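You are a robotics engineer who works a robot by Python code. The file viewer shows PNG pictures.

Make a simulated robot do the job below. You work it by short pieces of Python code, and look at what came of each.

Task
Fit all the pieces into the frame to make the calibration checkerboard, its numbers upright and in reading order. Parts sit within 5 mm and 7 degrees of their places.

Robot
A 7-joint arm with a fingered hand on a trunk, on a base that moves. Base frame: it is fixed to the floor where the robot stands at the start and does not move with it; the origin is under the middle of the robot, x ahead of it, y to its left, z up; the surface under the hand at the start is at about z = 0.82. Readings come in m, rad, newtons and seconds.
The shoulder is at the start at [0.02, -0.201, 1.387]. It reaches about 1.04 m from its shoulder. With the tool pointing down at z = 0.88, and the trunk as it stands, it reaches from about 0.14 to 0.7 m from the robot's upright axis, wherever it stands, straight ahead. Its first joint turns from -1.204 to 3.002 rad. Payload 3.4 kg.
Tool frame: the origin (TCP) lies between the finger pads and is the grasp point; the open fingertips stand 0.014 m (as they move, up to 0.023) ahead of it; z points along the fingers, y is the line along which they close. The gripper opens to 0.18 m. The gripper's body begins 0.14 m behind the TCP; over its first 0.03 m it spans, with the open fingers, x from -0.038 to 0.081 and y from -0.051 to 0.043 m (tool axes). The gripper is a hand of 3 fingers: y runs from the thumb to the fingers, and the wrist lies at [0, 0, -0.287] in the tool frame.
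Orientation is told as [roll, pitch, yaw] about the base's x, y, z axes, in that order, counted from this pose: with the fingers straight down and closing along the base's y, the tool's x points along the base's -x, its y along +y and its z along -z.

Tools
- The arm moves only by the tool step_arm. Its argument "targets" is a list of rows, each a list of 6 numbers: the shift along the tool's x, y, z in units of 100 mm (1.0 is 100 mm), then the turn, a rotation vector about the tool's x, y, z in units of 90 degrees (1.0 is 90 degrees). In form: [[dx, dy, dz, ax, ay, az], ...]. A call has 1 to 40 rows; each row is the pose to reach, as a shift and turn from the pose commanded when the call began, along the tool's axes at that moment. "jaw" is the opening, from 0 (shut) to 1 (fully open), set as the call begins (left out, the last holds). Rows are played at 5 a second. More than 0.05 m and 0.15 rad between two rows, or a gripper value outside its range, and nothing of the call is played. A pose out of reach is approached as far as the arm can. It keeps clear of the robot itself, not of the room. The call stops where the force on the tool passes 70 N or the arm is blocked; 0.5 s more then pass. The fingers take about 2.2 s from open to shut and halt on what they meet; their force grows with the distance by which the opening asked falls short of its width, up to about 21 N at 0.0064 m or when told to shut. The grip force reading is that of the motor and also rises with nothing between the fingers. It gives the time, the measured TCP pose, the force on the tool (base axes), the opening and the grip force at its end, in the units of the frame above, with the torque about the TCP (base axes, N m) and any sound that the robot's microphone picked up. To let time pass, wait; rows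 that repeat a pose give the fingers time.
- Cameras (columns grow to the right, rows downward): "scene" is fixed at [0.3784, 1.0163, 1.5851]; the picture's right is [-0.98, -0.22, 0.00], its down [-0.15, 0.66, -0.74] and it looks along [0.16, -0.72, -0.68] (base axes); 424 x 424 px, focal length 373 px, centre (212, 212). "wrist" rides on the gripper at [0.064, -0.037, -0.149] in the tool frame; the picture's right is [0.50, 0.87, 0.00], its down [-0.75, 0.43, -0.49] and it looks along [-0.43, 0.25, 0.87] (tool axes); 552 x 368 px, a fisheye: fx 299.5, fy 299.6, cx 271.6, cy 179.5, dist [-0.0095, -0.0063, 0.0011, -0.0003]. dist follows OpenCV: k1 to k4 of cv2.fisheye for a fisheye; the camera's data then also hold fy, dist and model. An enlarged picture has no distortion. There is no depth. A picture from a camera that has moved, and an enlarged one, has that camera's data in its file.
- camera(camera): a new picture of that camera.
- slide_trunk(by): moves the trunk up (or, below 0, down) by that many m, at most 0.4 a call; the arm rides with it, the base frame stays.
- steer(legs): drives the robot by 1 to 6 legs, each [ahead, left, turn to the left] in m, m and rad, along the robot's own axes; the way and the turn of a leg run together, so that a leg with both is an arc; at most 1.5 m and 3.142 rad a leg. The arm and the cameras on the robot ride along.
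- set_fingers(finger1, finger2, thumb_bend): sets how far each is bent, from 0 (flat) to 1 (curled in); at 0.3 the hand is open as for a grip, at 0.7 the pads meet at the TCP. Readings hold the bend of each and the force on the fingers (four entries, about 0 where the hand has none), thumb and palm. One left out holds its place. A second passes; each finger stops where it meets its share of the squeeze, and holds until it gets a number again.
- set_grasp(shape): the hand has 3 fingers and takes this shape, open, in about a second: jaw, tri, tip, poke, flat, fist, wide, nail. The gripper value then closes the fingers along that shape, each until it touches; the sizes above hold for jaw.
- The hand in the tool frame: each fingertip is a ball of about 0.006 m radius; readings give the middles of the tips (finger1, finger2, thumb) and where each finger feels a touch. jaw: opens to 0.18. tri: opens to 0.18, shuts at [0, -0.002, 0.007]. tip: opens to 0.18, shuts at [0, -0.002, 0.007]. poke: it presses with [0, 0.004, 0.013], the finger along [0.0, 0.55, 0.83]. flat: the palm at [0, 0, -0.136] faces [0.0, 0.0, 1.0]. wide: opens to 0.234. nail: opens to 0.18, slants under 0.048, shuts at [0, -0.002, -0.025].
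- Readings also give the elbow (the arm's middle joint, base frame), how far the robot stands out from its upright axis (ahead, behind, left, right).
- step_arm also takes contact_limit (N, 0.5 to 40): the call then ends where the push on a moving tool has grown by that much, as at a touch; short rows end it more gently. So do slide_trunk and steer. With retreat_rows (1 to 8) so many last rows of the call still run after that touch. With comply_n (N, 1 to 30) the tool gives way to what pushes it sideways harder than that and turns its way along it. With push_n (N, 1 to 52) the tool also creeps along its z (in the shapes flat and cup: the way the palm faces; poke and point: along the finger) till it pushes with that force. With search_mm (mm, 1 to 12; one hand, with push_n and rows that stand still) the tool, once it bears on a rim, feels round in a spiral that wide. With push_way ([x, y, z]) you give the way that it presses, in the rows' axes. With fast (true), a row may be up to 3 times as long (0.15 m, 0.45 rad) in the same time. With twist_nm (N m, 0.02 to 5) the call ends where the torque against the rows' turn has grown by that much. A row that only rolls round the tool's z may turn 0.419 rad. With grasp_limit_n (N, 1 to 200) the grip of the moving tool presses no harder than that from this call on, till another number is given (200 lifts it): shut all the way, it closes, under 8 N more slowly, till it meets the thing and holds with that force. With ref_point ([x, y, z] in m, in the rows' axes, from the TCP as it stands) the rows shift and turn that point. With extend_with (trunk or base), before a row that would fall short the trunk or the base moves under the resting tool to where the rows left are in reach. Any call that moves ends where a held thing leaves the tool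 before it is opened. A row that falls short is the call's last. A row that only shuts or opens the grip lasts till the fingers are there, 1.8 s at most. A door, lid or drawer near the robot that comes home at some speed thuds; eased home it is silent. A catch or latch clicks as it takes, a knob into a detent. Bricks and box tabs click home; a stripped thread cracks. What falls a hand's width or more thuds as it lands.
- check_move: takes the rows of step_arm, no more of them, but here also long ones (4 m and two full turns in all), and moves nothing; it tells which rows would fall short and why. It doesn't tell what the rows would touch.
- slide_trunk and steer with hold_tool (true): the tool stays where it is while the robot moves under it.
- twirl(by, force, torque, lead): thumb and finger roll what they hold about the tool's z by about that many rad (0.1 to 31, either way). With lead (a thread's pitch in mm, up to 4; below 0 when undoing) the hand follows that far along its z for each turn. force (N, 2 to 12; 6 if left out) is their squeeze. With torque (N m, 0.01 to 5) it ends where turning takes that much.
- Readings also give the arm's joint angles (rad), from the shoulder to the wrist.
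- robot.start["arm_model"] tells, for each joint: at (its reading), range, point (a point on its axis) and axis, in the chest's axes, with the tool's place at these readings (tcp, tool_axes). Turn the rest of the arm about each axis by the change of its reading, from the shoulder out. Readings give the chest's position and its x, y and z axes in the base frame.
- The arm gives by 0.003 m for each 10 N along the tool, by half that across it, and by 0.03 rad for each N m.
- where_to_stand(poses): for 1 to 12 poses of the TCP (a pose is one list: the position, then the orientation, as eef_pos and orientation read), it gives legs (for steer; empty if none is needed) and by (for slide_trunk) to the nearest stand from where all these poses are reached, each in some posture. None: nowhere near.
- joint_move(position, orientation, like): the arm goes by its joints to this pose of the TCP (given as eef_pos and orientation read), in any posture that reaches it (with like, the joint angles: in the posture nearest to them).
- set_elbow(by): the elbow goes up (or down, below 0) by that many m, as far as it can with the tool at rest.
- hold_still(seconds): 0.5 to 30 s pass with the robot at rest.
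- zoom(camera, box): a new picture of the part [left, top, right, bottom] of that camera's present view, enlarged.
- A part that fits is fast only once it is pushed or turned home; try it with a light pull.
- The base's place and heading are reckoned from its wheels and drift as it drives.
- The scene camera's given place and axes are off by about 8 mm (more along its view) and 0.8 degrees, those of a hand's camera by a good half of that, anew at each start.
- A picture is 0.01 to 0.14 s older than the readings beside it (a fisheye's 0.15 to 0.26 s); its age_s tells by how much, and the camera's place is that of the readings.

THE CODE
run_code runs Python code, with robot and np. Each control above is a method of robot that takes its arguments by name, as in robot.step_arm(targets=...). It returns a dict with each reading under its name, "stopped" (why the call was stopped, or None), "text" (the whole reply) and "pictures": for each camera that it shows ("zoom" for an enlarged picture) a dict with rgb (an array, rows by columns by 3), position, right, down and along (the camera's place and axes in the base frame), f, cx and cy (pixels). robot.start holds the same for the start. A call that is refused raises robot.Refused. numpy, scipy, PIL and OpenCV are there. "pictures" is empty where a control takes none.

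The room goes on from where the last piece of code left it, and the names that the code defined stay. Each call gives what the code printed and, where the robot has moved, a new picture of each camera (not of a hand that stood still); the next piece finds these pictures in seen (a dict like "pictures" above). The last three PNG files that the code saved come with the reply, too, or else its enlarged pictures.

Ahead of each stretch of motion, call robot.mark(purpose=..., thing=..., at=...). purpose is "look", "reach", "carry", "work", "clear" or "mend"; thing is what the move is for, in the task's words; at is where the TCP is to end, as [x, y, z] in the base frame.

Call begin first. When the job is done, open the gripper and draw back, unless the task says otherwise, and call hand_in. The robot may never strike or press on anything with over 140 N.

Request:
begin()

```text
The code runs in /workdir/runs/start0.
time_s: 0.0
eef_pos: [0.3636, -0.311, 1.1396]
orientation: [0.003, -0.001, 0.0]
ft_force: [0.2, -0.2, -0.1]
moment: [0.01, 0.01, -0.02]
opening: 0.1799
grip_force: 0.0
shape: jaw
bend: [0.3, 0.3, 0.3]
finger forces: [0.1, 0.1, 0.0, 0.0, 0.0, 0.0]
fingertips: [[0.0823, 0.0478, 0.0077], [-0.0841, 0.0486, 0.0067], [0.0008, -0.0966, 0.0063]]
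joint angles: [-0.506, 1.941, 0.456, 2.131, -1.34, 1.337, 2.278]
elbow: [0.1181, -0.5553, 1.5062]
trunk travel left (down, up): [-0.493, 0.05]
robot x, y, heading: [-0.0015, -0.0057, -0.004]
stands out: [0.46, 0.256, 0.236, 0.647]
chest position: [0.0022, -0.0073, 1.3872]
chest axes: [[1.0, 0.0, -0.0032], [0.0, 1.0, 0.0054], [0.0032, -0.0054, 1.0]]
at 0 s; pictures: scene, wrist
```

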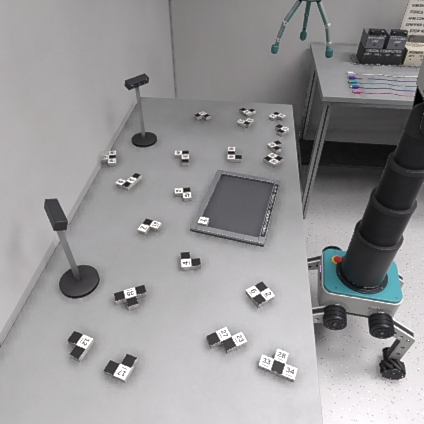

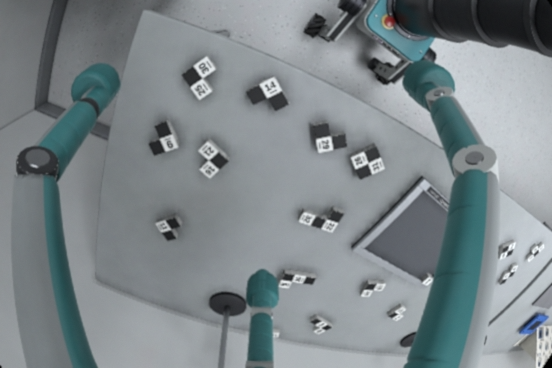

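```python
import numpy as np, cv2, os
from PIL import Image
print(robot.start.keys())
for k,v in robot.start.items():
    if k not in('pictures','text'): print(k,v)
for c,p in robot.start['pictures'].items():
    print(c,{k:(v if k!='rgb' else v.shape) for k,v in p.items()})
z=robot.zoom(camera='scene',box=[180,160,290,270])
print(z['text'])
p=z['pictures']['zoom']
print({k:(v if k!='rgb' else v.shape) for k,v in p.items()})
print(os.getcwd(), os.listdir('.'))
```

```text
dict_keys(['stopped', 'text', 'time_s', 'eef_pos', 'orientation', 'ft_force', 'moment', 'opening', 'grip_force', 'shape', 'bend', 'finger forces', 'fingertips', 'joint angles', 'elbow', 'trunk travel left (down, up)', 'robot x, y, heading', 'stands out', 'chest position', 'chest axes', 'pictures', 'arm_model'])
stopped None
time_s 0.0
eef_pos [0.3636, -0.311, 1.1396]
orientation [0.003, -0.001, 0.0]
ft_force [0.2, -0.2, -0.1]
moment [0.01, 0.01, -0.02]
opening 0.1799
grip_force 0.0
shape jaw
bend [0.3, 0.3, 0.3]
finger forces [0.1, 0.1, 0.0, 0.0, 0.0, 0.0]
fingertips [[0.0823, 0.0478, 0.0077], [-0.0841, 0.0486, 0.0067], [0.0008, -0.0966, 0.0063]]
joint angles [-0.506, 1.941, 0.456, 2.131, -1.34, 1.337, 2.278]
elbow [0.1181, -0.5553, 1.5062]
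trunk travel left (down, up) [-0.493, 0.05]
robot x, y, heading [-0.0015, -0.0057, -0.004]
stands out [0.46, 0.256, 0.236, 0.647]
chest position [0.0022, -0.0073, 1.3872]
chest axes [[1.0, 0.0, -0.0032], [0.0, 1.0, 0.0054], [0.0032, -0.0054, 1.0]]
arm_model {'at': [-0.50597, 1.94028, 0.45588, 2.13122, -1.34041, 1.33675, 2.27765], 'range': [[-1.15192, 2.96706], [-0.40143, 2.56563], [-2.56563, 2.56563], [0.03491, 2.51327], [-2.86234, 2.86234], [-2.00713, 2.00713], [-3.00197, 3.00197]], 'point': [[0.0176, -0.1185, 0.0012], [0.0176, -0.1934, 0.0016], [0.0377, -0.3009, 0.0387], [0.1163, -0.5465, 0.1228], [0.2221, -0.4976, 0.1036], [0.3581, -0.2952, 0.0463], [0.3583, -0.2957, -0.0087]], 'axis': [[0.0, -1.0, 0.0054], [-0.8755, 0.0026, 0.4832], [0.1745, -0.9308, 0.3212], [0.0192, 0.3294, 0.944], [0.7412, 0.629, -0.2345], [-0.6489, 0.7608, -0.0103], [0.0047, -0.0096, -0.9999]], 'slides': [False, False, False, False, False, False, False], 'tcp': [0.3594, -0.298, -0.2409], 'tool_axes': [[-1.0, 0.0007, -0.0047], [0.0007, 1.0, -0.0096], [0.0047, -0.0096, -0.9999]]}
scene {'position': array([0.3784, 1.0163, 1.5851]), 'right': array([-0.9757, -0.219 ,  0.    ]), 'down': array([-0.1484,  0.6613, -0.7353]), 'along': array([ 0.161 , -0.7174, -0.6777]), 'f': 372.6, 'cx': 212.0, 'cy': 212.0, 'age_s': 0.053, 'rgb': (424, 424, 3)}
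wrist {'position': array([ 0.3001, -0.3477,  1.2878]), 'right': array([-4.992e-01,  8.665e-01,  7.000e-04]), 'down': array([0.754 , 0.434 , 0.4931]), 'along': array([ 0.427 ,  0.2466, -0.87  ]), 'f': 299.5, 'cx': 271.6, 'cy': 179.5, 'fy': 299.6, 'dist': array([-0.0095, -0.0063,  0.0011, -0.0003]), 'model': 'fisheye', 'age_s': 0.198, 'rgb': (368, 552, 3)}
3.85 times; it has an f, cx and cy of its own
{'position': array([0.3784, 1.0163, 1.5851]), 'right': array([-0.9757, -0.219 ,  0.    ]), 'down': array([-0.1484,  0.6613, -0.7353]), 'along': array([ 0.161 , -0.7174, -0.6777]), 'f': 1436.1, 'cx': 123.3, 'cy': 200.4, 'age_s': 0.053, 'rgb': (424, 424, 3)}
/workdir/runs/start0 ['now.json', '.link', '.new', '.mark', '.shown', 'printed.txt', 'pics']
at 0 s; pictures: 002_zoom.png
```

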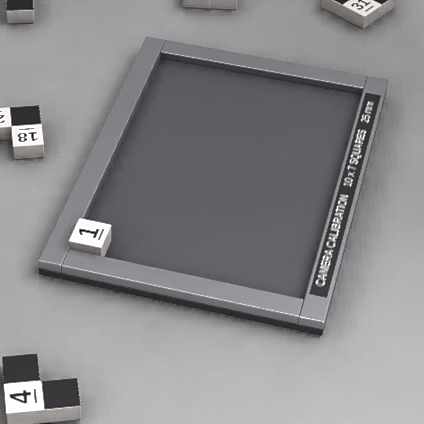

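```python
import pickle
pts={'a':(81,346),'b':(121,367),'c':(130,296),'d':(226,339),'e':(278,365),'f':(260,293),'g':(189,261),'h':(149,226),'i':(183,193),'j':(129,182),'k':(109,157),'l':(182,156),'m':(234,154),'n':(273,159),'o':(275,146),'p':(281,130),'q':(277,117),'r':(245,122),'s':(247,112),'t':(202,116)}
Z={}
for k,(u,v) in pts.items():
    z=robot.zoom(camera='scene',box=[u-35,v-35,u+35,v+35])
    Z[k]=z['pictures']['zoom']
def sheet(keys,name,n=3):
    ims=[]
    for k in keys:
        im=Z[k]['rgb'].copy()
        cv2.putText(im,k,(5,30),cv2.FONT_HERSHEY_SIMPLEX,1,(255,0,0),2)
        ims.append(im)
    while len(ims)%n: ims.append(np.zeros_like(ims[0]))
    Image.fromarray(np.vstack([np.hstack(ims[i:i+n]) for i in range(0,len(ims),n)])).save(name)
ks=list(pts)
sheet(ks[:6],'s1.png');sheet(ks[6:12],'s2.png');sheet(ks[12:],'s3.png')
```

```text
at 0 s; pictures: s1.png, s2.png, s3.png
```

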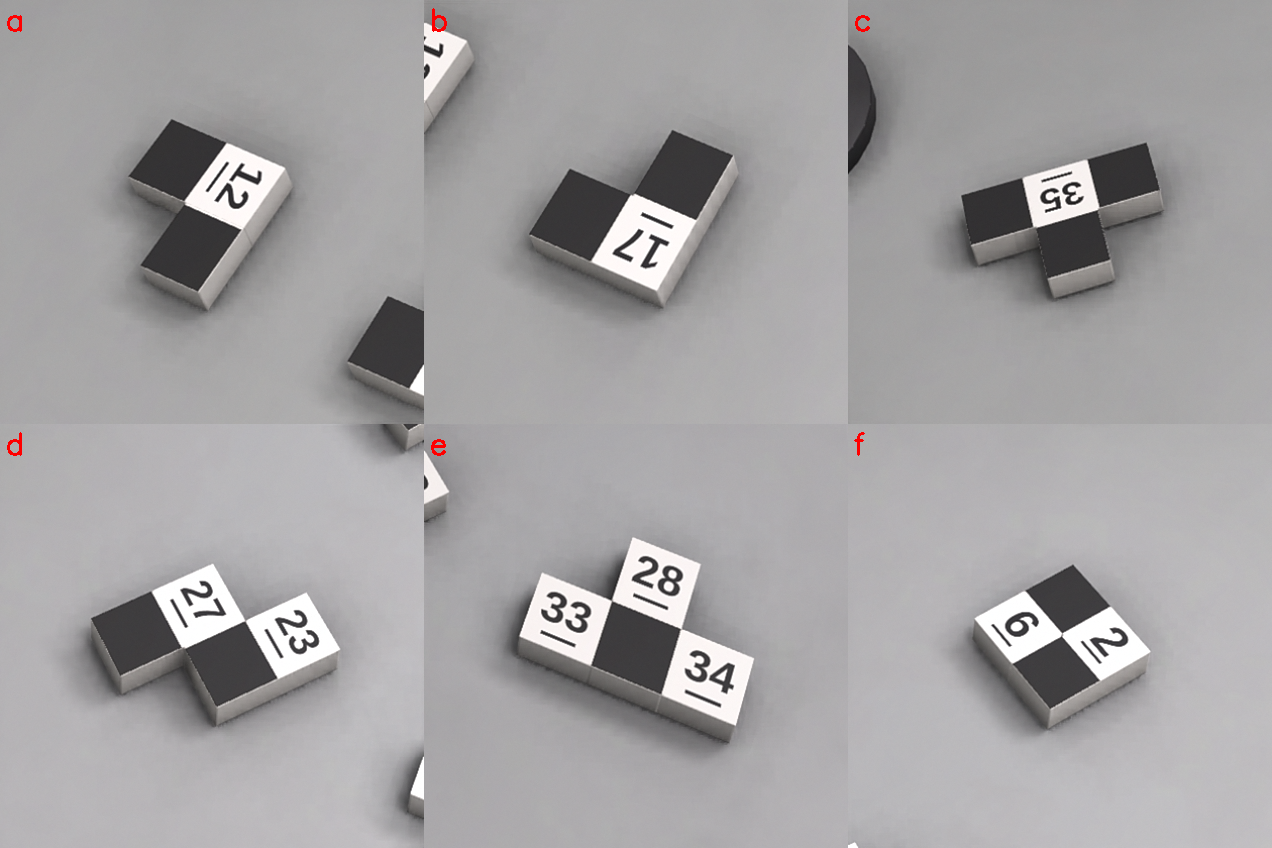

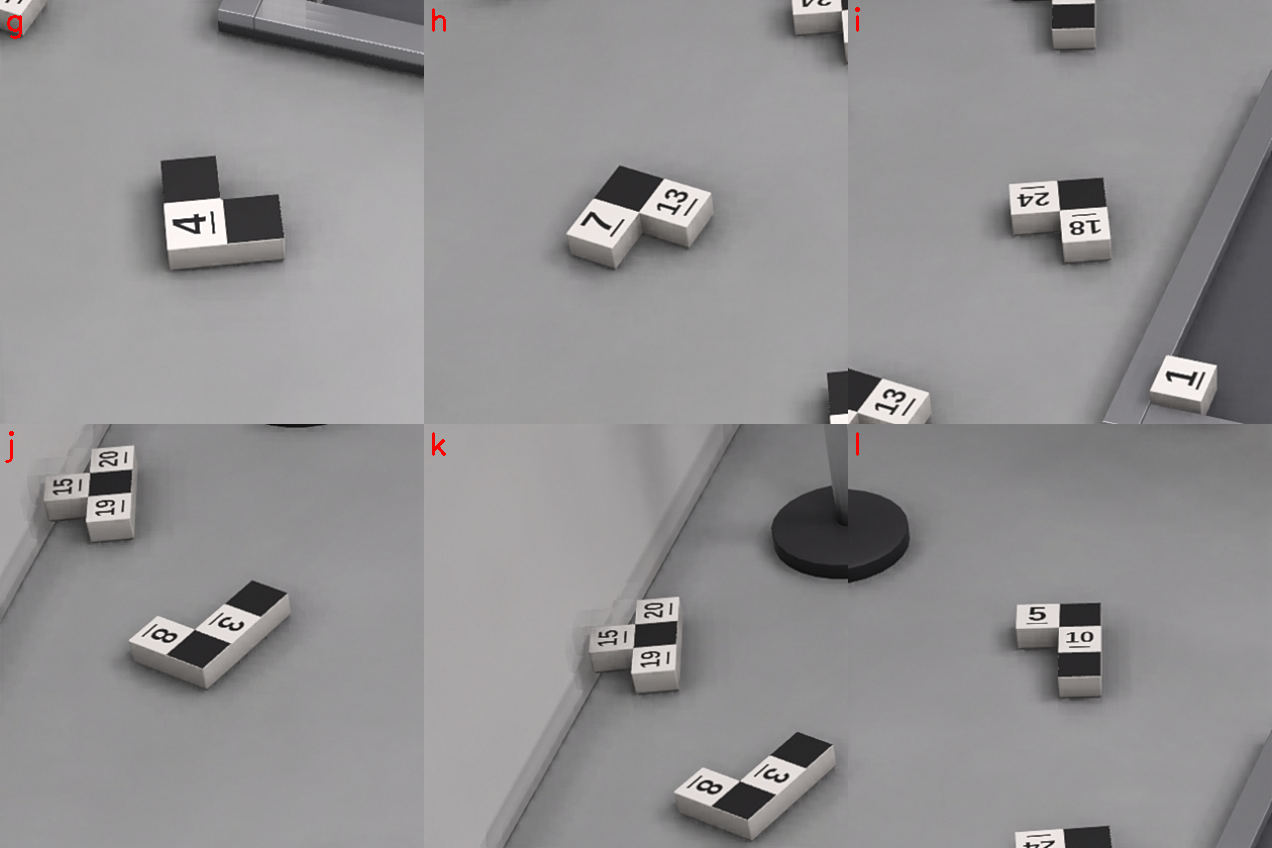

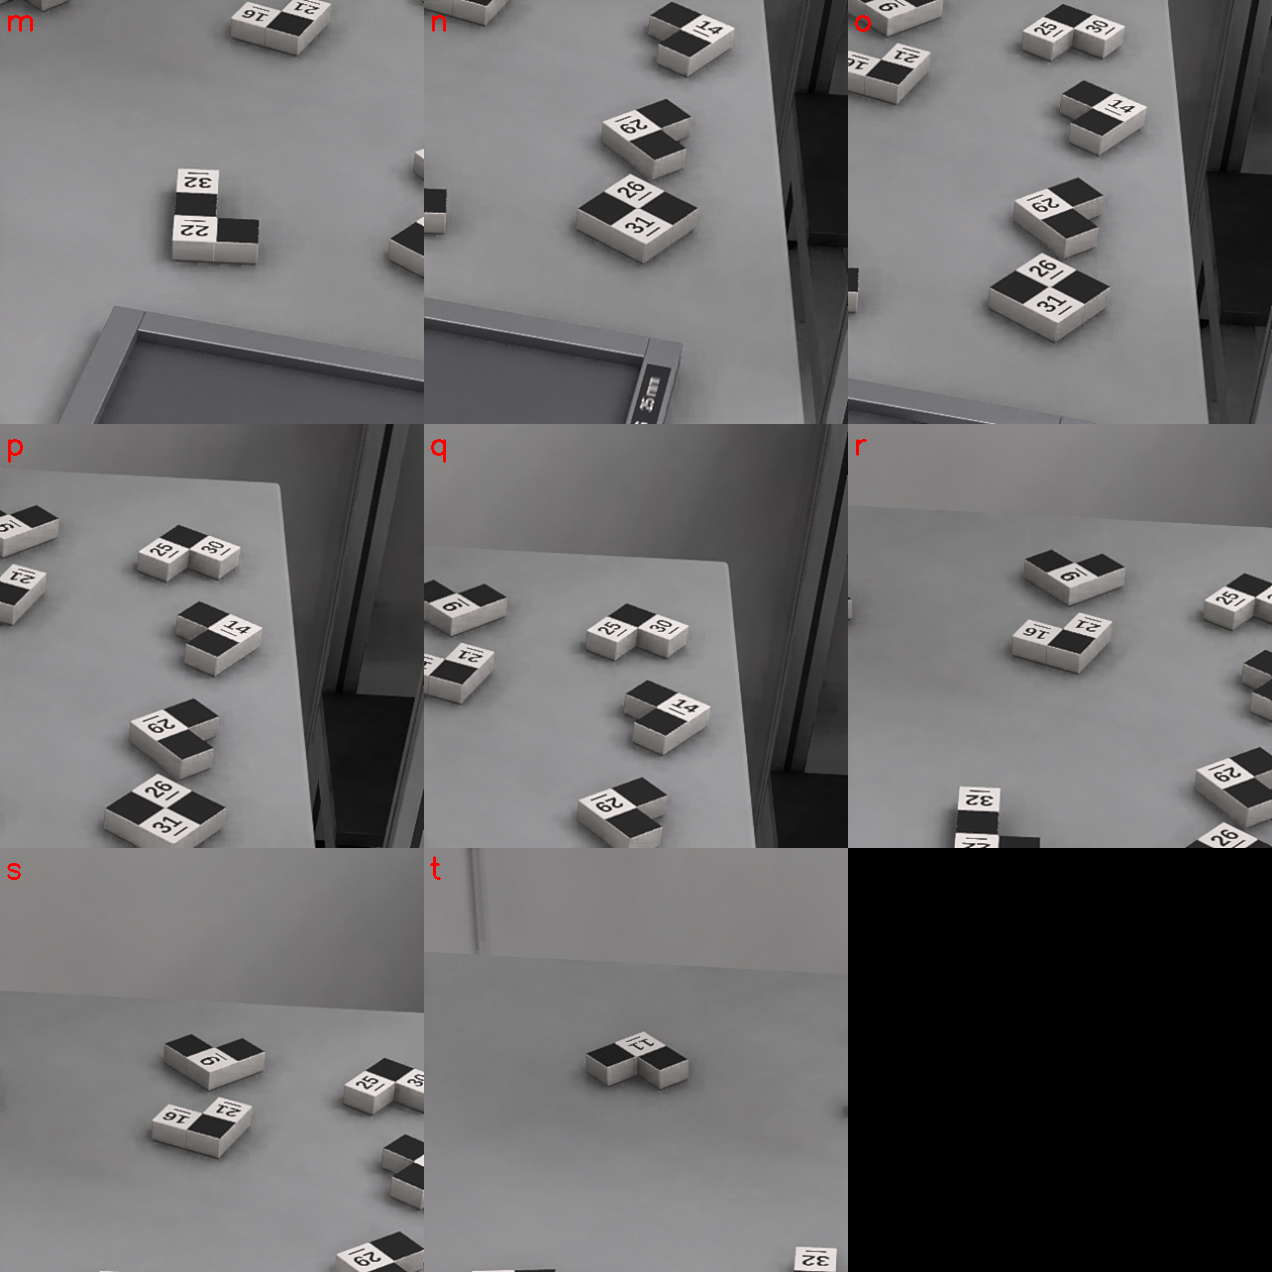

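```python
def ray(p,u,v):
    if p.get('model')=='fisheye':
        K=np.array([[p['f'],0,p['cx']],[0,p['fy'],p['cy']],[0,0,1.]])
        xy=cv2.fisheye.undistortPoints(np.array([[[u,v]]],float),K,np.array(p['dist'],float))[0,0]
    else:
        xy=[(u-p['cx'])/p['f'],(v-p['cy'])/p['f']]
    return p['right']*xy[0]+p['down']*xy[1]+p['along']
def hit(p,u,v,z):
    d=ray(p,u,v); return p['position']+d*(z-p['position'][2])/d[2]
S0=robot.start['pictures']['scene']; W0=robot.start['pictures']['wrist']
for k,(u,v) in pts.items(): print(k,hit(S0,u,v,0.83).round(3))
for uv in [(191,228),(218,170),(281,181),(264,245),(143,139),(79,282),(293,104),(322,420),(140,100),(0,345)]: print(uv,hit(S0,*uv,0.825).round(3))
WZ={}
for nm,box in {'w1':[140,40,300,200],'w2':[260,100,420,260],'w3':[330,160,490,320],'w4':[140,170,300,330]}.items():
    z=robot.zoom(camera='wrist',box=box); WZ[nm]=z['pictures']['zoom']; print(z['text'],{k:(v if k!='rgb' else v.shape) for k,v in WZ[nm].items()})
Image.fromarray(np.vstack([np.hstack([WZ['w1']['rgb'],WZ['w2']['rgb']]),np.hstack([WZ['w3']['rgb'],WZ['w4']['rgb']])])).save('w.png')
```

```text
a [0.74  0.694 0.83 ]
b [0.638 0.718 0.83 ]
c [0.685 0.551 0.83 ]
d [0.438 0.609 0.83 ]
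e [0.322 0.643 0.83 ]
f [0.381 0.474 0.83 ]
g [0.575 0.415 0.83 ]
h [0.721 0.315 0.83 ]
i [0.667 0.15  0.83 ]
j [0.855 0.135 0.83 ]
k [0.979 0.015 0.83 ]
l [ 0.727 -0.048  0.83 ]
m [ 0.548 -0.101  0.83 ]
n [ 0.408 -0.1    0.83 ]
o [ 0.409 -0.186  0.83 ]
p [ 0.397 -0.306  0.83 ]
q [ 0.422 -0.407  0.83 ]
r [ 0.545 -0.337  0.83 ]
s [ 0.55  -0.423  0.83 ]
t [ 0.727 -0.348  0.83 ]
(191, 228) [0.603 0.291 0.825]
(218, 170) [ 0.585 -0.     0.825]
(281, 181) [0.369 0.014 0.825]
(264, 245) [0.39  0.311 0.825]
(143, 139) [ 0.906 -0.132  0.825]
(79, 282) [0.827 0.536 0.825]
(293, 104) [ 0.365 -0.549  0.825]
(322, 420) [0.232 0.728 0.825]
(140, 100) [ 1.034 -0.438  0.825]
(0, 345) [0.915 0.728 0.825]
2.98 times; it has an f, cx and cy of its own {'position': array([ 0.3001, -0.3477,  1.2878]), 'right': array([-4.992e-01,  8.665e-01,  7.000e-04]), 'down': array([0.754 , 0.434 , 0.4931]), 'along': array([ 0.427 ,  0.2466, -0.87  ]), 'f': 892.7, 'cx': 459.7, 'cy': 486.4, 'age_s': 0.198, 'rgb': (552, 552, 3)}
3.07 times; it has an f, cx and cy of its own {'position': array([ 0.3001, -0.3477,  1.2878]), 'right': array([-4.992e-01,  8.665e-01,  7.000e-04]), 'down': array([0.754 , 0.434 , 0.4931]), 'along': array([ 0.427 ,  0.2466, -0.87  ]), 'f': 918.6, 'cx': 37.7, 'cy': 273.9, 'age_s': 0.198, 'rgb': (552, 552, 3)}
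2.27 times; it has an f, cx and cy of its own {'position': array([ 0.3001, -0.3477,  1.2878]), 'right': array([-4.992e-01,  8.665e-01,  7.000e-04]), 'down': array([0.754 , 0.434 , 0.4931]), 'along': array([ 0.427 ,  0.2466, -0.87  ]), 'f': 680.0, 'cx': -134.8, 'cy': 82.6, 'age_s': 0.198, 'rgb': (552, 552, 3)}
2.92 times; it has an f, cx and cy of its own {'position': array([ 0.3001, -0.3477,  1.2878]), 'right': array([-4.992e-01,  8.665e-01,  7.000e-04]), 'down': array([0.754 , 0.434 , 0.4931]), 'along': array([ 0.427 ,  0.2466, -0.87  ]), 'f': 874.4, 'cx': 458.6, 'cy': 29.5, 'age_s': 0.198, 'rgb': (552, 552, 3)}
at 0 s; pictures: w.png
```

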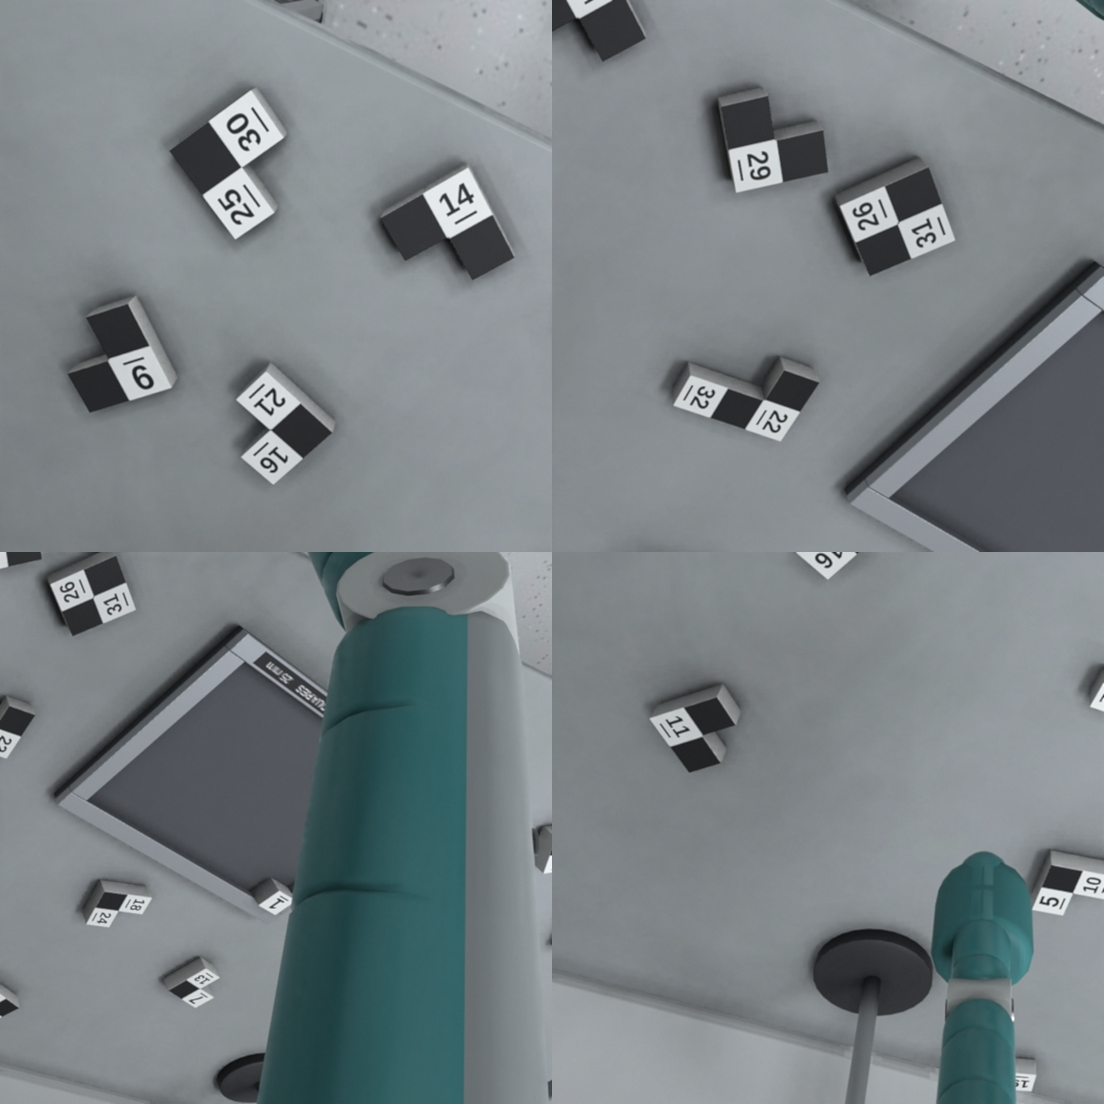

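```python
def zm(cam,u,v,h):
    return robot.zoom(camera=cam,box=[u-h,v-h,u+h,v+h])['pictures']['zoom']
A=zm('scene',278,40,20);B=zm('scene',325,42,20);C=zm('scene',302,22,36)
D=zm('scene',203,221,18);E=zm('scene',109,157,20);F=zm('scene',260,235,18)
Image.fromarray(np.vstack([np.hstack([A['rgb'],B['rgb'],C['rgb']]),np.hstack([D['rgb'],E['rgb'],F['rgb']])])).save('s1.png')
G=zm('wrist',95,85,45);H=zm('wrist',430,85,45)
print(G['rgb'].shape,H['rgb'].shape,G['f'],A['f'])
Image.fromarray(np.hstack([G['rgb'],H['rgb']])).save('s2.png')
```

```text
Traceback (most recent call last):
  File "code4", line 4, in <module>
    A=zm('scene',278,40,20);B=zm('scene',325,42,20);C=zm('scene',302,22,36)
                                                      ~~^^^^^^^^^^^^^^^^^^^
  File "code4", line 3, in zm
    return robot.zoom(camera=cam,box=[u-h,v-h,u+h,v+h])['pictures']['zoom']
           ~~~~~~~~~~^^^^^^^^^^^^^^^^^^^^^^^^^^^^^^^^^^
Refused: -14 is not a number from 0 to 424
at 0 s; pictures: 027_zoom.png, 028_zoom.png
```

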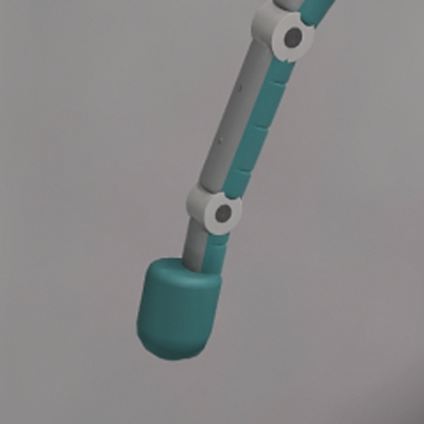

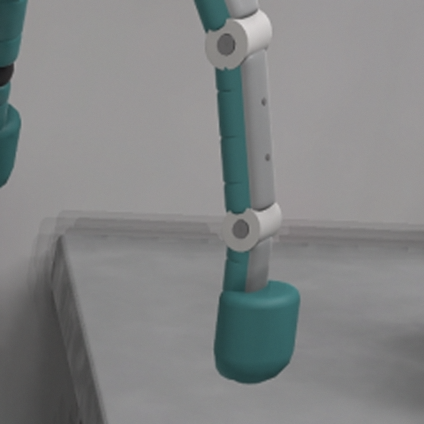

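```python
def zm(cam,u,v,h):
    W,H=(424,424) if cam=='scene' else (552,368)
    u=min(max(u,h),W-h); v=min(max(v,h),H-h)
    return robot.zoom(camera=cam,box=[int(round(u-h)),int(round(v-h)),int(round(u+h)),int(round(v+h))])['pictures']['zoom']
C=zm('scene',302,36,36)
D=zm('scene',203,221,18);E=zm('scene',109,157,20);F=zm('scene',260,235,18)
Image.fromarray(np.vstack([np.hstack([C['rgb'],D['rgb']]),np.hstack([E['rgb'],F['rgb']])])).save('s1.png')
G=zm('wrist',95,85,45);H=zm('wrist',430,85,45)
print(G['rgb'].shape,H['rgb'].shape,G['f'],A['f'])
Image.fromarray(G['rgb']).save('s2.png');Image.fromarray(H['rgb']).save('s3.png')
```

```text
(552, 552, 3) (552, 552, 3) 994.0 3949.4
at 0 s; pictures: s1.png, s2.png, s3.png
```

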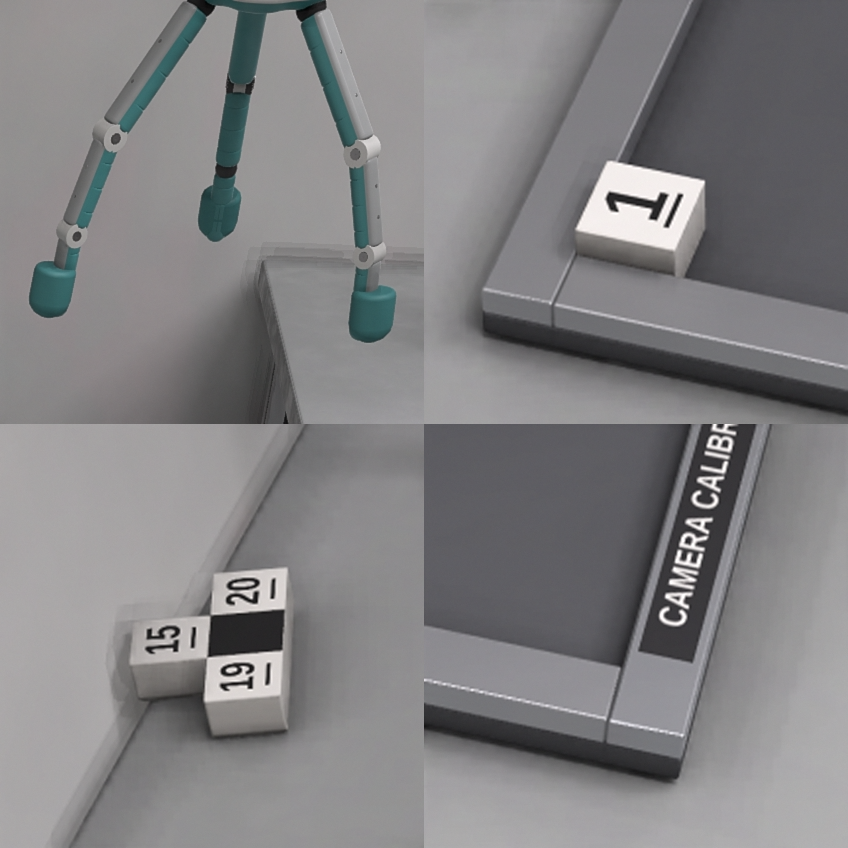

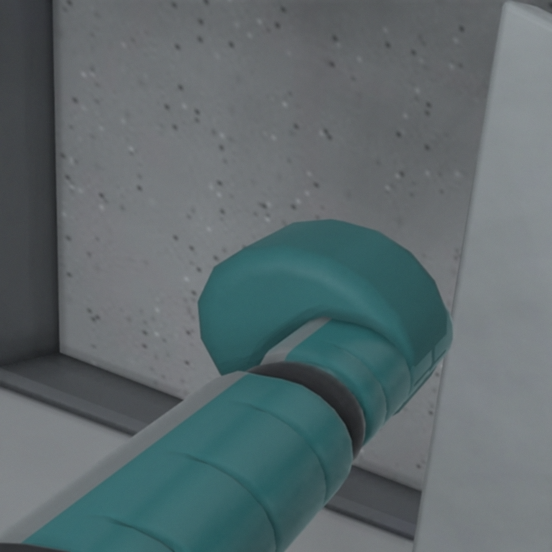

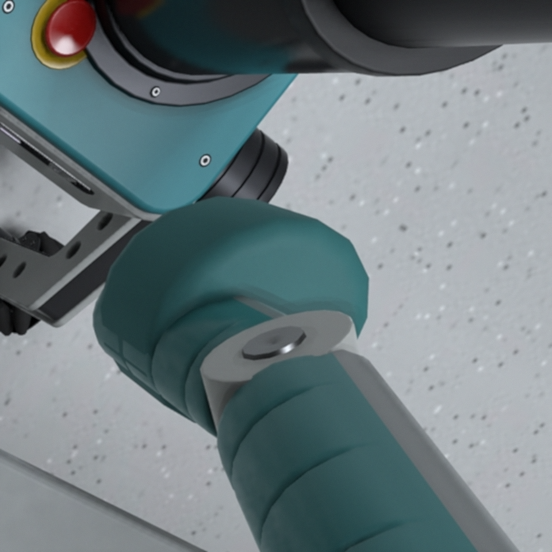

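```python
lib=r'''
import numpy as np, cv2
from PIL import Image
from scipy.spatial.transform import Rotation as Rot
from scipy.optimize import least_squares
from scipy.ndimage import map_coordinates, gaussian_filter, gaussian_filter1d
GRID=["1ffjjjggll","tffhhjgssl","ttaahppskl","rrabbipkkk","rmmbdiioqq","nnmddeoocq","nnmdeeeccc"]
CELL=0.025
PC={}
for r,row in enumerate(GRID):
    for c,ch in enumerate(row): PC.setdefault(ch,[]).append((r,c))
def num(r,c): return r*5+c//2+1 if (r+c)%2==0 else None
NAME={k:'/'.join(str(num(*rc)) for rc in v if num(*rc)) for k,v in PC.items()}
def ccen(r,c): return np.array([(c+.5)*CELL,-(r+.5)*CELL])
CEN={k:np.mean([ccen(*rc) for rc in v],0) for k,v in PC.items()}
def R2(t): return np.array([[np.cos(t),-np.sin(t)],[np.sin(t),np.cos(t)]])
def wrap(a): return (a+np.pi)%(2*np.pi)-np.pi
def camM(p,corr=None):
    R=np.stack([p['right'],p['down'],p['along']],1).astype(float)
    u,s,vt=np.linalg.svd(R); R=u@vt
    t=np.array(p['position'],float)
    if corr is not None:
        t=t+R@corr[:3]; R=R@Rot.from_rotvec(corr[3:6]).as_matrix()
    return R,t
def proj(p,X,corr=None):
    R,t=camM(p,corr); Y=(np.asarray(X,float)-t)@R
    x=Y[...,0]/Y[...,2]; y=Y[...,1]/Y[...,2]
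    if p.get('model')=='fisheye':
        r=np.sqrt(Y[...,0]**2+Y[...,1]**2)+1e-12; th=np.arctan2(r,Y[...,2]); k=p['dist']
        td=th*(1+k[0]*th**2+k[1]*th**4+k[2]*th**6+k[3]*th**8)
        return np.stack([p['f']*td*Y[...,0]/r+p['cx']+PO,p['fy']*td*Y[...,1]/r+p['cy']+PO],-1)
    return np.stack([p['f']*x+p['cx']+PO,p['f']*y+p['cy']+PO],-1)
PO=-0.5
def unproj(p,uv,z,corr=None):
    R,t=camM(p,corr); uv=np.asarray(uv,float)-PO
    if p.get('model')=='fisheye':
        K=np.array([[p['f'],0,p['cx']],[0,p['fy'],p['cy']],[0,0,1.]])
        xy=cv2.fisheye.undistortPoints(uv.reshape(-1,1,2),K,np.array(p['dist'],float)).reshape(uv.shape)
    else: xy=(uv-[p['cx'],p['cy']])/p['f']
    d=np.concatenate([xy,np.ones(xy.shape[:-1]+(1,))],-1)@R.T
    return t+d*((z-t[2])/d[...,2:3])
def topdown(p,c,z,half,res,corr=None,th=-np.pi/2):
    n=int(2*half/res); g=(np.arange(n)-(n-1)/2)*res
    X,Y=np.meshgrid(g,-g); P=np.stack([X,Y],-1)@R2(th).T+np.asarray(c)[:2]
    uv=proj(p,np.concatenate([P,np.full(P.shape[:2]+(1,),z)],-1),corr).astype(np.float32)
    return cv2.remap(p['rgb'],uv[...,0],uv[...,1],cv2.INTER_CUBIC)
def template(k,res,n):
    T=np.zeros((n,n),np.float32)
    for (r,c) in PC[k]:
        q=(ccen(r,c)-CEN[k])/res*[1,-1]+(n-1)/2; h=CELL/2/res
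        cv2.rectangle(T,tuple(np.round(q-h).astype(int).tolist()),tuple(np.round(q+h-1).astype(int).tolist()),1 if num(r,c) else -1,-1)
    for (r,c) in PC[k]:
        if num(r,c):
            q=(ccen(r,c)-CEN[k])/res*[1,-1]+(n-1)/2; s=str(num(r,c)); sc=0.0105/res/21
            (w,hh),_=cv2.getTextSize(s,0,sc,int(.0017/res))
            cv2.putText(T,s,(int(q[0]-w/2),int(q[1]+.0035/res)),0,sc,-1,int(.0017/res))
            cv2.line(T,(int(q[0]-.006/res),int(q[1]+.0078/res)),(int(q[0]+.006/res),int(q[1]+.0078/res)),-1,int(.001/res))
    return T
def coarse(p,k,c,z,corr=None,rng=0.02,angs=None):
    res=0.0005; I=topdown(p,c,z,0.055+rng,res,corr,th=0).mean(2).astype(np.float32)
    m=np.median(I); I=np.clip((I-m)/60,-1,1); I=cv2.GaussianBlur(I,(0,0),1)
    n=220; T0=template(k,res,n); best=(-1e9,)
    for a in (np.arange(0,360,3) if angs is None else angs):
        T=cv2.warpAffine(T0,cv2.getRotationMatrix2D(((n-1)/2,(n-1)/2),float(a),1),(n,n))
        S=cv2.matchTemplate(I,T,cv2.TM_CCORR)/np.sum(T*T); _,mx,_,l=cv2.minMaxLoc(S)
        if mx>best[0]: best=(mx,a,l,S.shape)
    mx,a,l,sh=best
    return np.array([c[0]+(l[0]-(sh[1]-1)/2)*res,c[1]-(l[1]-(sh[0]-1)/2)*res,wrap(np.radians(a))]),mx
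# edges of the top face: (a,b,n,kind) ; n = outward normal of the cell ; kind: 0 inner (n points from white to black), 1 outer of black, 2 outer of white
def edges(k):
    E=[]; S=set(PC[k])
    for (r,c) in PC[k]:
        q=ccen(r,c)-CEN[k]; w=num(r,c) is not None
        for dr,dc in((0,1),(0,-1),(1,0),(-1,0)):
            n=np.array([dc,-dr],float); t=np.array([-n[1],n[0]])
            m=q+n*CELL/2
            if (r+dr,c+dc) in S:
                if w: E.append((m-t*CELL/2,m+t*CELL/2,n,0))
            else: E.append((m-t*CELL/2,m+t*CELL/2,n,2 if w else 1))
    return E
EDG={k:edges(k) for k in PC}
def samples(k,ns=7):
    P=[];N=[];K=[]
    for a,b,n,kind in EDG[k]:
        for s in np.linspace(.14,.86,ns): P.append(a+(b-a)*s);N.append(n);K.append(kind)
    return np.array(P),np.array(N),np.array(K)
def T2(pose,z):
    T=np.eye(4); T[:2,:2]=R2(pose[2]); T[:3,3]=[pose[0],pose[1],z]; return T
def app(T,P):
    P=np.asarray(P,float)
    if P.shape[-1]==2: P=np.concatenate([P,np.zeros(P.shape[:-1]+(1,))],-1)
    return P@T[:3,:3].T+T[:3,3]
def gray(p):
    if '_g' not in p:
        rgb=p['rgb'].astype(np.float32); p['_g']=gaussian_filter(rgb.mean(2),0.7)
        teal=gaussian_filter((rgb[...,1]+rgb[...,2])/2-rgb[...,0],1.5)
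        p['_m']=cv2.dilate((teal>22).astype(np.uint8),np.ones((7,7),np.uint8))
    return p['_g']
def find_edges(p,X,Nw,Tw,sign,rng,corr=None,ming=14):
    """X world points, Nw normals, Tw tangents; sign: expected sign of the brightness step along N (0: any)."""
    g=gray(p); H,W=g.shape
    uv=proj(p,X,corr); t=proj(p,X+Tw*1e-3,corr)-uv; n0=proj(p,X+Nw*1e-3,corr)-uv
    t/=np.linalg.norm(t,axis=1)[:,None]; n=np.stack([-t[:,1],t[:,0]],1); sc=np.sum(n*n0,1); n*=np.sign(sc)[:,None]; sc=np.abs(sc)*1e3
    out=np.full((len(X),2),np.nan); st=np.zeros(len(X))
    for i in range(len(X)):
        r=max(rng*sc[i],1.5); s=np.arange(-r-3,r+3.01,0.25)
        q=uv[i]+s[:,None,None]*n[i]+np.array([-2,-1,0,1,2.])[None,:,None]*t[i]
        if q[...,0].min()<1 or q[...,1].min()<1 or q[...,0].max()>W-2 or q[...,1].max()>H-2: continue
        if p['_m'][np.round(q[...,1]).astype(int),np.round(q[...,0]).astype(int)].any(): continue
        pr=map_coordinates(g,[q[...,1],q[...,0]],order=1).mean(1)
        d=gaussian_filter1d(pr,2.5,order=1,mode='nearest')*4
        d=d*sign[i] if sign[i] else np.abs(d)
        j=12+np.argmax(d[12:-12])
        if j<=12 or j>=len(d)-13: continue
        amp=abs(pr[min(j+11,len(pr)-1)]-pr[j-11])
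        if d[j]<=0 or amp<ming: continue
        den=d[j-1]-2*d[j]+d[j+1]; off=0.5*(d[j-1]-d[j+1])/den if den<0 else 0
        out[i]=uv[i]+n[i]*(s[j]+off*0.25); st[i]=amp
    return out,n,sc,st
INSET=0.0004
def piece_obs(p,k,T,rng,corr=None,ns=7,kinds=(0,1,2)):
    P,N,K=samples(k,ns); m=np.isin(K,kinds); P,N,K=P[m],N[m],K[m]
    X=app(T,P-N*((K>0)*INSET)[:,None]); Nw=N@T[:3,:2].T; Tw=np.stack([-N[:,1],N[:,0]],1)@T[:3,:2].T
    uv,n,sc,st=find_edges(p,X,Nw,Tw,np.where(K==1,1,-1),rng,corr)
    ok=~np.isnan(uv[:,0])
    return dict(p=p,k=k,P=P[ok],N=N[ok],K=K[ok],uv=uv[ok],n=n[ok],sc=sc[ok],st=st[ok])
def obs_res(o,T,corr=None,inset=None,bias=0.):
    ins=INSET if inset is None else inset
    X=app(T,o['P']-o['N']*((o['K']>0)*ins)[:,None])
    return np.sum((proj(o['p'],X,corr)-o['uv'])*o['n'],1)+bias*np.where(o['K']==1,-1,1)
def fit2(p,k,pose,z,corr=None,freez=False,rngs=(0.003,0.0012,0.0007),kinds=(0,1,2)):
    x=np.array(list(pose[:3])+[z],float)
    for rng in rngs:
        o=piece_obs(p,k,T2(x,x[3]),rng,corr,kinds=kinds)
        if len(o['P'])<8: return x,o,9.
        f=(lambda y:obs_res(o,T2(y,y[3]),corr)) if freez else (lambda y:obs_res(o,T2(y,z),corr))
        s=least_squares(f,x if freez else x[:3],loss='soft_l1',f_scale=0.4,x_scale=[1e-3,1e-3,.03,3e-3][:4 if freez else 3])
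        x[:len(s.x)]=s.x
    return x,o,float(np.median(np.abs(s.fun))*1.48)
def draw(im,p,k,T,corr=None,col=(255,0,0)):
    for a,b,n,kind in EDG[k]:
        uv=proj(p,app(T,np.array([a,b])-n*INSET*(kind>0)),corr)
        if np.abs(uv).max()<5000: cv2.line(im,tuple(np.round(uv[0]*16).astype(int).tolist()),tuple(np.round(uv[1]*16).astype(int).tolist()),col,1,cv2.LINE_AA,4)
    return im
def save(ims,name,n=3):
    ims=list(ims); h=max(i.shape[0] for i in ims); w=max(i.shape[1] for i in ims)
    ims=[np.pad(i,((0,h-i.shape[0]),(0,w-i.shape[1]),(0,0))) for i in ims]; n=min(n,len(ims))
    while len(ims)%n: ims.append(np.zeros_like(ims[0]))
    Image.fromarray(np.vstack([np.hstack(ims[i:i+n]) for i in range(0,len(ims),n)])).save(name)
'''
open('lib.py','w').write(lib); exec(lib)
P0={}
tiles=[]
for k,(u,v) in pts.items():
    c=hit(S0,u,v,0.835)
    ps,mx=coarse(Z[k],k,c,0.835)
    x,o,e=fit2(Z[k],k,ps,0.835)
    xz,_,ez=fit2(Z[k],k,x,0.835,freez=True,rngs=(0.001,))
    P0[k]=x[:3]
    print(k,NAME[k],round(mx,2),x[:2].round(4),round(np.degrees(x[2]),1),len(o['P']),round(e,2),'z',round(xz[3],4),round(ez,2))
    tiles.append(topdown(Z[k],x,0.835,0.05,0.0005,th=x[2]))
save(tiles,'s1.png',5)
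print(hit(S0,25,295,0.08),hit(S0,5,322,0.08))
```

```text
a 12 0.9 [0.7435 0.6914] 79.8 70 0.83 z 0.8411 0.35
b 17 0.91 [0.636  0.7191] -9.4 70 0.63 z 0.8411 0.4
c 35 0.89 [0.6828 0.5505] 32.8 72 0.29 z 0.8407 0.25
d 23/27 0.84 [0.4373 0.6111] 128.3 89 0.96 z 0.8416 0.47
e 28/33/34 0.72 [0.321  0.6429] 168.9 91 1.24 z 0.842 0.5
f 2/6 0.91 [0.3804 0.4765] 134.8 84 1.25 z 0.8432 0.64
g 4 0.91 [0.5743 0.4161] -70.2 70 0.7 z 0.8418 0.35
h 7/13 0.84 [0.721  0.3144] -99.5 59 0.49 z 0.8472 0.32
i 18/24 0.79 [0.663  0.1499] 19.5 63 0.58 z 0.8429 0.37
j 3/8 0.88 [0.8553 0.133 ] 74.2 91 0.79 z 0.845 0.52
k 15/19/20 0.7 [0.9702 0.0203] -68.3 89 0.84 z 0.849 0.54
l 5/10 0.85 [ 0.7202 -0.0444] -164.8 90 0.81 z 0.8447 0.6
m 22/32 0.82 [ 0.5502 -0.0937] 8.4 91 0.62 z 0.8441 0.47
n 26/31 0.83 [ 0.407  -0.0968] -122.2 81 0.78 z 0.8435 0.61
o 29 0.87 [ 0.408  -0.1846] 44.8 70 0.4 z 0.8433 0.34
p 14 0.89 [ 0.3947 -0.3078] 149.3 70 0.43 z 0.8443 0.39
q 25/30 0.78 [ 0.4239 -0.4148] -117.0 70 0.71 z 0.855 0.21
r 16/21 0.78 [ 0.541  -0.3333] -16.9 70 0.82 z 0.8505 0.61
s 9 0.91 [ 0.5496 -0.4256] -41.9 70 0.27 z 0.844 0.5
t 11 0.88 [ 0.726  -0.3496] 51.0 69 0.33 z 0.8404 0.3
[1.48308707 0.19322412 0.08      ] [1.48731157 0.34261689 0.08      ]
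at 0 s; pictures: s1.png
```

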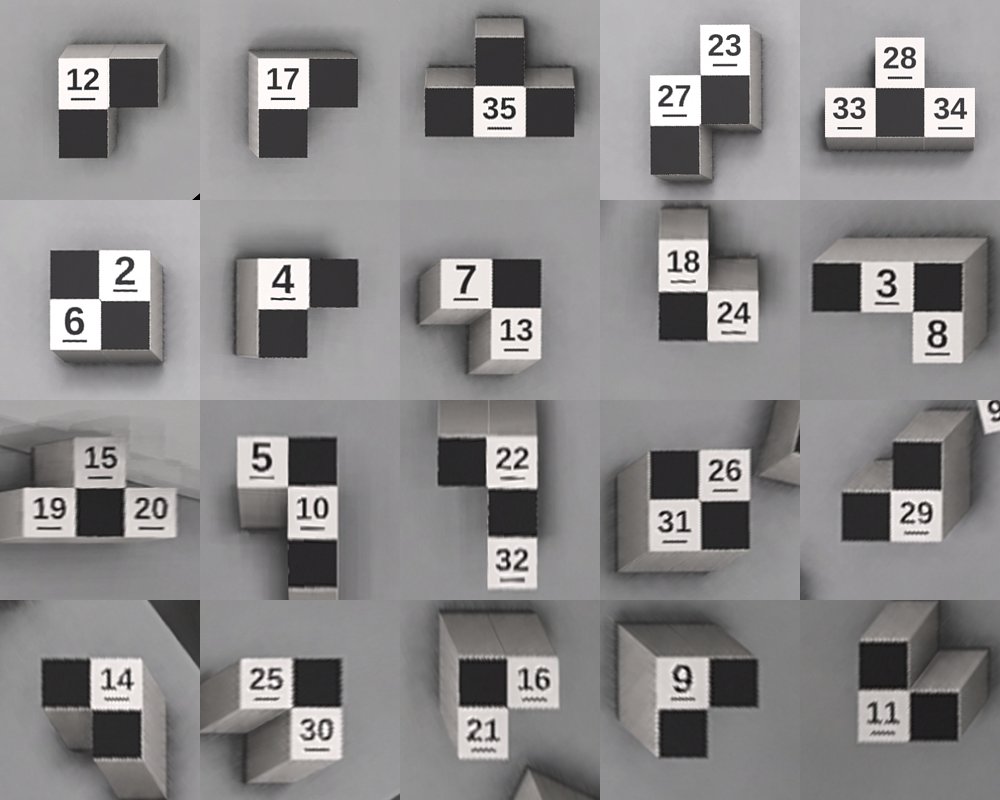

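```python
lib2=r'''
def zoom_on(cam,base,X,corr=None,pad=4,minh=30):
    """enlarge the part of the camera's present view (base = its plain picture) that holds the points X"""
    uv=proj(base,X,corr); H,W=base['rgb'].shape[:2]
    lo=uv.min(0)-pad; hi=uv.max(0)+pad; c=(lo+hi)/2; h=np.maximum((hi-lo)/2,minh)
    lo=np.maximum(c-h,0); hi=np.minimum(c+h,[W,H])
    if (hi-lo).min()<20: return None
    return robot.zoom(camera=cam,box=[int(lo[0]),int(lo[1]),int(np.ceil(hi[0])),int(np.ceil(hi[1]))])['pictures']['zoom']
def outline(k):
    return np.array([e[0] for e in EDG[k]]+[e[1] for e in EDG[k]])
'''
open('lib2.py','w').write(lib2); exec(lib2)
OBS=[]
for k in pts:
    x,o,e=fit2(Z[k],k,P0[k],0.835,freez=True,rngs=(0.0015,0.001)); o['cam']='scene'; OBS.append(o)
WP={}
tiles=[]
for k in 'pqrstonmlih':
    p=zoom_on('wrist',W0,app(T2(P0[k],0.835),outline(k)),pad=14,minh=40); WP[k]=p
    ps,mx=coarse(p,k,P0[k],0.835,rng=0.03,angs=np.degrees(P0[k][2])+np.arange(-6,7,2))
    x,o,e=fit2(p,k,ps,0.835,freez=True); o['cam']='wrist'; OBS.append(o)
    print(k,p['f'],round(mx,2),((x[:2]-P0[k][:2])*1e3).round(1),np.degrees(x[2]-P0[k][2]).round(2),x[3].round(4),len(o['P']),round(e,2))
    tiles.append(cv2.resize(draw(p['rgb'].copy(),p,k,T2(x,x[3])),None,fx=.5,fy=.5,interpolation=cv2.INTER_AREA))
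save(tiles,'s1.png',4)
keys=list(pts)
def unpack(x): return x[:6],x[6:12],x[12],x[13],x[14:16],{k:x[16+3*i:19+3*i] for i,k in enumerate(keys)}
def resid(x):
    cs,cw,z,ins,b,P=unpack(x); r=[]
    for o in OBS:
        w=o['cam']=='wrist'
        r.append(obs_res(o,T2(P[o['k']],z),cw if w else cs,ins,b[int(w)])/0.4)
    r.append(cs/np.array([.005,.005,.008,.008,.008,.008])*3); r.append(cw/np.array([.003,.003,.004,.005,.005,.005])*3)
    return np.concatenate(r)
x0=np.concatenate([np.zeros(12),[0.835,0.0004,0,0]]+[P0[k] for k in keys])
s=least_squares(resid,x0,loss='soft_l1',x_scale='jac')
cs,cw,zt,ins,b,P1=unpack(s.x)
print(cs.round(4),cw.round(4),zt,ins,b,np.median(np.abs(s.fun)))
for k in keys: print(k,P1[k][:2].round(4),np.degrees(P1[k][2]).round(1))
```

```text
p 1816.9 0.91 [-1.3  9.1] -0.35 0.8433 64 0.82
q 1604.6 0.77 [-3.4 10.9] -0.82 0.8431 70 0.81
r 1895.0 0.79 [-3.6  7.9] -0.96 0.8422 70 0.51
s 1645.2 0.93 [-4.5  9.5] -0.57 0.8415 69 0.36
t 1662.9 0.9 [-5.1  6.3] -0.89 0.8407 70 0.43
o 1892.1 0.87 [1.  7.7] -1.09 0.8387 69 0.25
n 1785.4 0.85 [2.1 6. ] -0.37 0.8392 84 0.51
m 1918.5 0.82 [0.8 4.2] -0.93 0.8391 91 0.55
l 1745.1 0.85 [0.6 1.9] -0.49 0.8376 88 0.61
i 1512.2 0.78 [ 2.8 -1.1] -0.77 0.8378 70 0.65
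h 1285.6 0.83 [ 3.4 -6.2] -0.81 0.8376 70 0.44
[-0.0014 -0.003   0.0003 -0.0035  0.0023 -0.0003] [ 0.0005 -0.0004  0.0003 -0.0047  0.0134 -0.0089] 0.8412207164013559 0.00036026684575742214 [0.44593634 0.53267303] 0.518231174342649
a [0.7402 0.6939] 79.7
b [0.6336 0.7213] -9.5
c [0.6793 0.5544] 32.6
d [0.4363 0.6145] 128.4
e [0.3209 0.646 ] 168.9
f [0.3796 0.4811] 134.7
g [0.5717 0.4213] -70.2
h [0.7166 0.3212] -99.6
i [0.6588 0.1589] 19.2
j [0.8488 0.1421] 74.2
k [0.9619 0.0313] -68.5
l [ 0.7149 -0.033 ] -165.0
m [ 0.5467 -0.0818] 8.2
n [ 0.405  -0.0851] -121.9
o [ 0.4058 -0.1716] 44.5
p [ 0.3928 -0.2927] 149.5
q [ 0.4213 -0.3981] -117.0
r [ 0.5371 -0.3175] -17.0
s [ 0.5454 -0.4083] -41.7
t [ 0.7198 -0.3329] 50.9
at 0 s; pictures: s1.png
```

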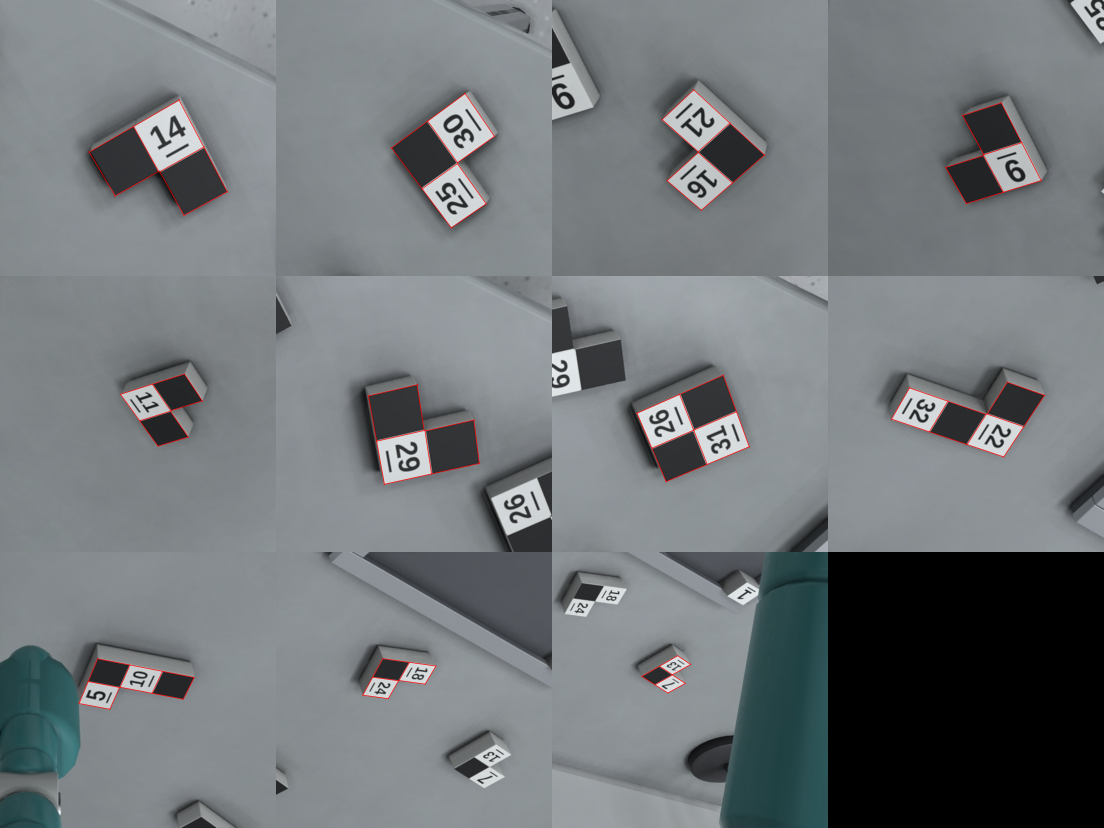

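```python
FS=[zm('scene',203,221,35),zm('scene',228,182,35),zm('scene',268,190,35),zm('scene',255,228,35)]
FW=[robot.zoom(camera='wrist',box=b)['pictures']['zoom'] for b in ([345,205,425,285],[385,165,465,245],[385,235,445,295])]
print([p['f'] for p in FW])
ps,mx=coarse(FS[0],'1',unproj(FS[0],[212,210],0.846,cs),0.846,cs,rng=0.01)
for z in (0.841,0.846,0.851):
    x,o,e=fit2(FS[0],'1',ps,z,cs); print(x,np.degrees(x[2]),e,len(o['P']))
    xw,o,e=fit2(FW[2],'1',x,z,cw); print('  w',xw,np.degrees(xw[2]),e,len(o['P']))
save([p['rgb'] for p in FS],'s1.png',2); save([p['rgb'] for p in FW],'s2.png',3)
big=zm('scene',278,365,24); save([cv2.resize(draw(big['rgb'].copy(),big,'e',T2(P1['e'],zt),cs),None,fx=2,fy=2,interpolation=cv2.INTER_CUBIC)],'s3.png')
# piece height: brightness down the near side faces
for k in 'efcgd':
    p=Z[k];T=T2(P1[k],zt)
    for a,b_,n,kind in EDG[k]:
        if kind==0: continue
        nw=T[:3,:2]@n; m=app(T,(a+b_)/2-n*INSET); v=p['position']-m
        if nw@v/np.linalg.norm(v)>0.35:
            h=np.arange(0.006,0.024,0.0001); uv=proj(p,m-h[:,None]*[0,0,1],cs); g=map_coordinates(gray(p),[uv[:,1],uv[:,0]],order=1)
            d=np.abs(gaussian_filter1d(g,3,order=1)); print(k,kind,round(h[d.argmax()]*1e3,1),round(d.max(),2),end=' | ')
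```

```text
[1610.9, 1469.1, 1857.9]
[ 0.57071753  0.273751   -1.70362976  0.841     ] -97.61079527894123 0.6644766705768294 11
  w [ 0.57332417  0.27334879 -1.58810589  0.841     ] -90.99176511682747 0.3904862742813648 9
[ 0.56890619  0.27480382 -1.63666971  0.846     ] -93.77426660222767 1.4821584586023748 28
  w [ 0.56941549  0.27543091 -1.70893361  0.846     ] -97.91468315541209 1.029306906358969 10
[ 0.56693967  0.27364786 -1.68010991  0.851     ] -96.26320713046421 1.0096463693023023 14
  w [ 0.47618674 -0.55399322 -1.66842949  0.851     ] -95.5939682597228 9.0 0
e 2 15.6 1.59 | e 1 12.9 0.91 | e 2 15.7 1.4 | f 2 13.3 1.42 | f 2 19.5 0.71 | f 1 13.0 1.3 | f 1 17.9 0.8 | c 1 13.6 2.98 | c 1 13.7 2.69 | c 1 13.7 2.52 | g 2 13.7 3.06 | g 1 13.7 3.11 | d 2 13.0 1.0 | d 1 13.0 1.64 | d 1 13.4 1.85 |
at 0 s; pictures: s1.png, s2.png, s3.png
```

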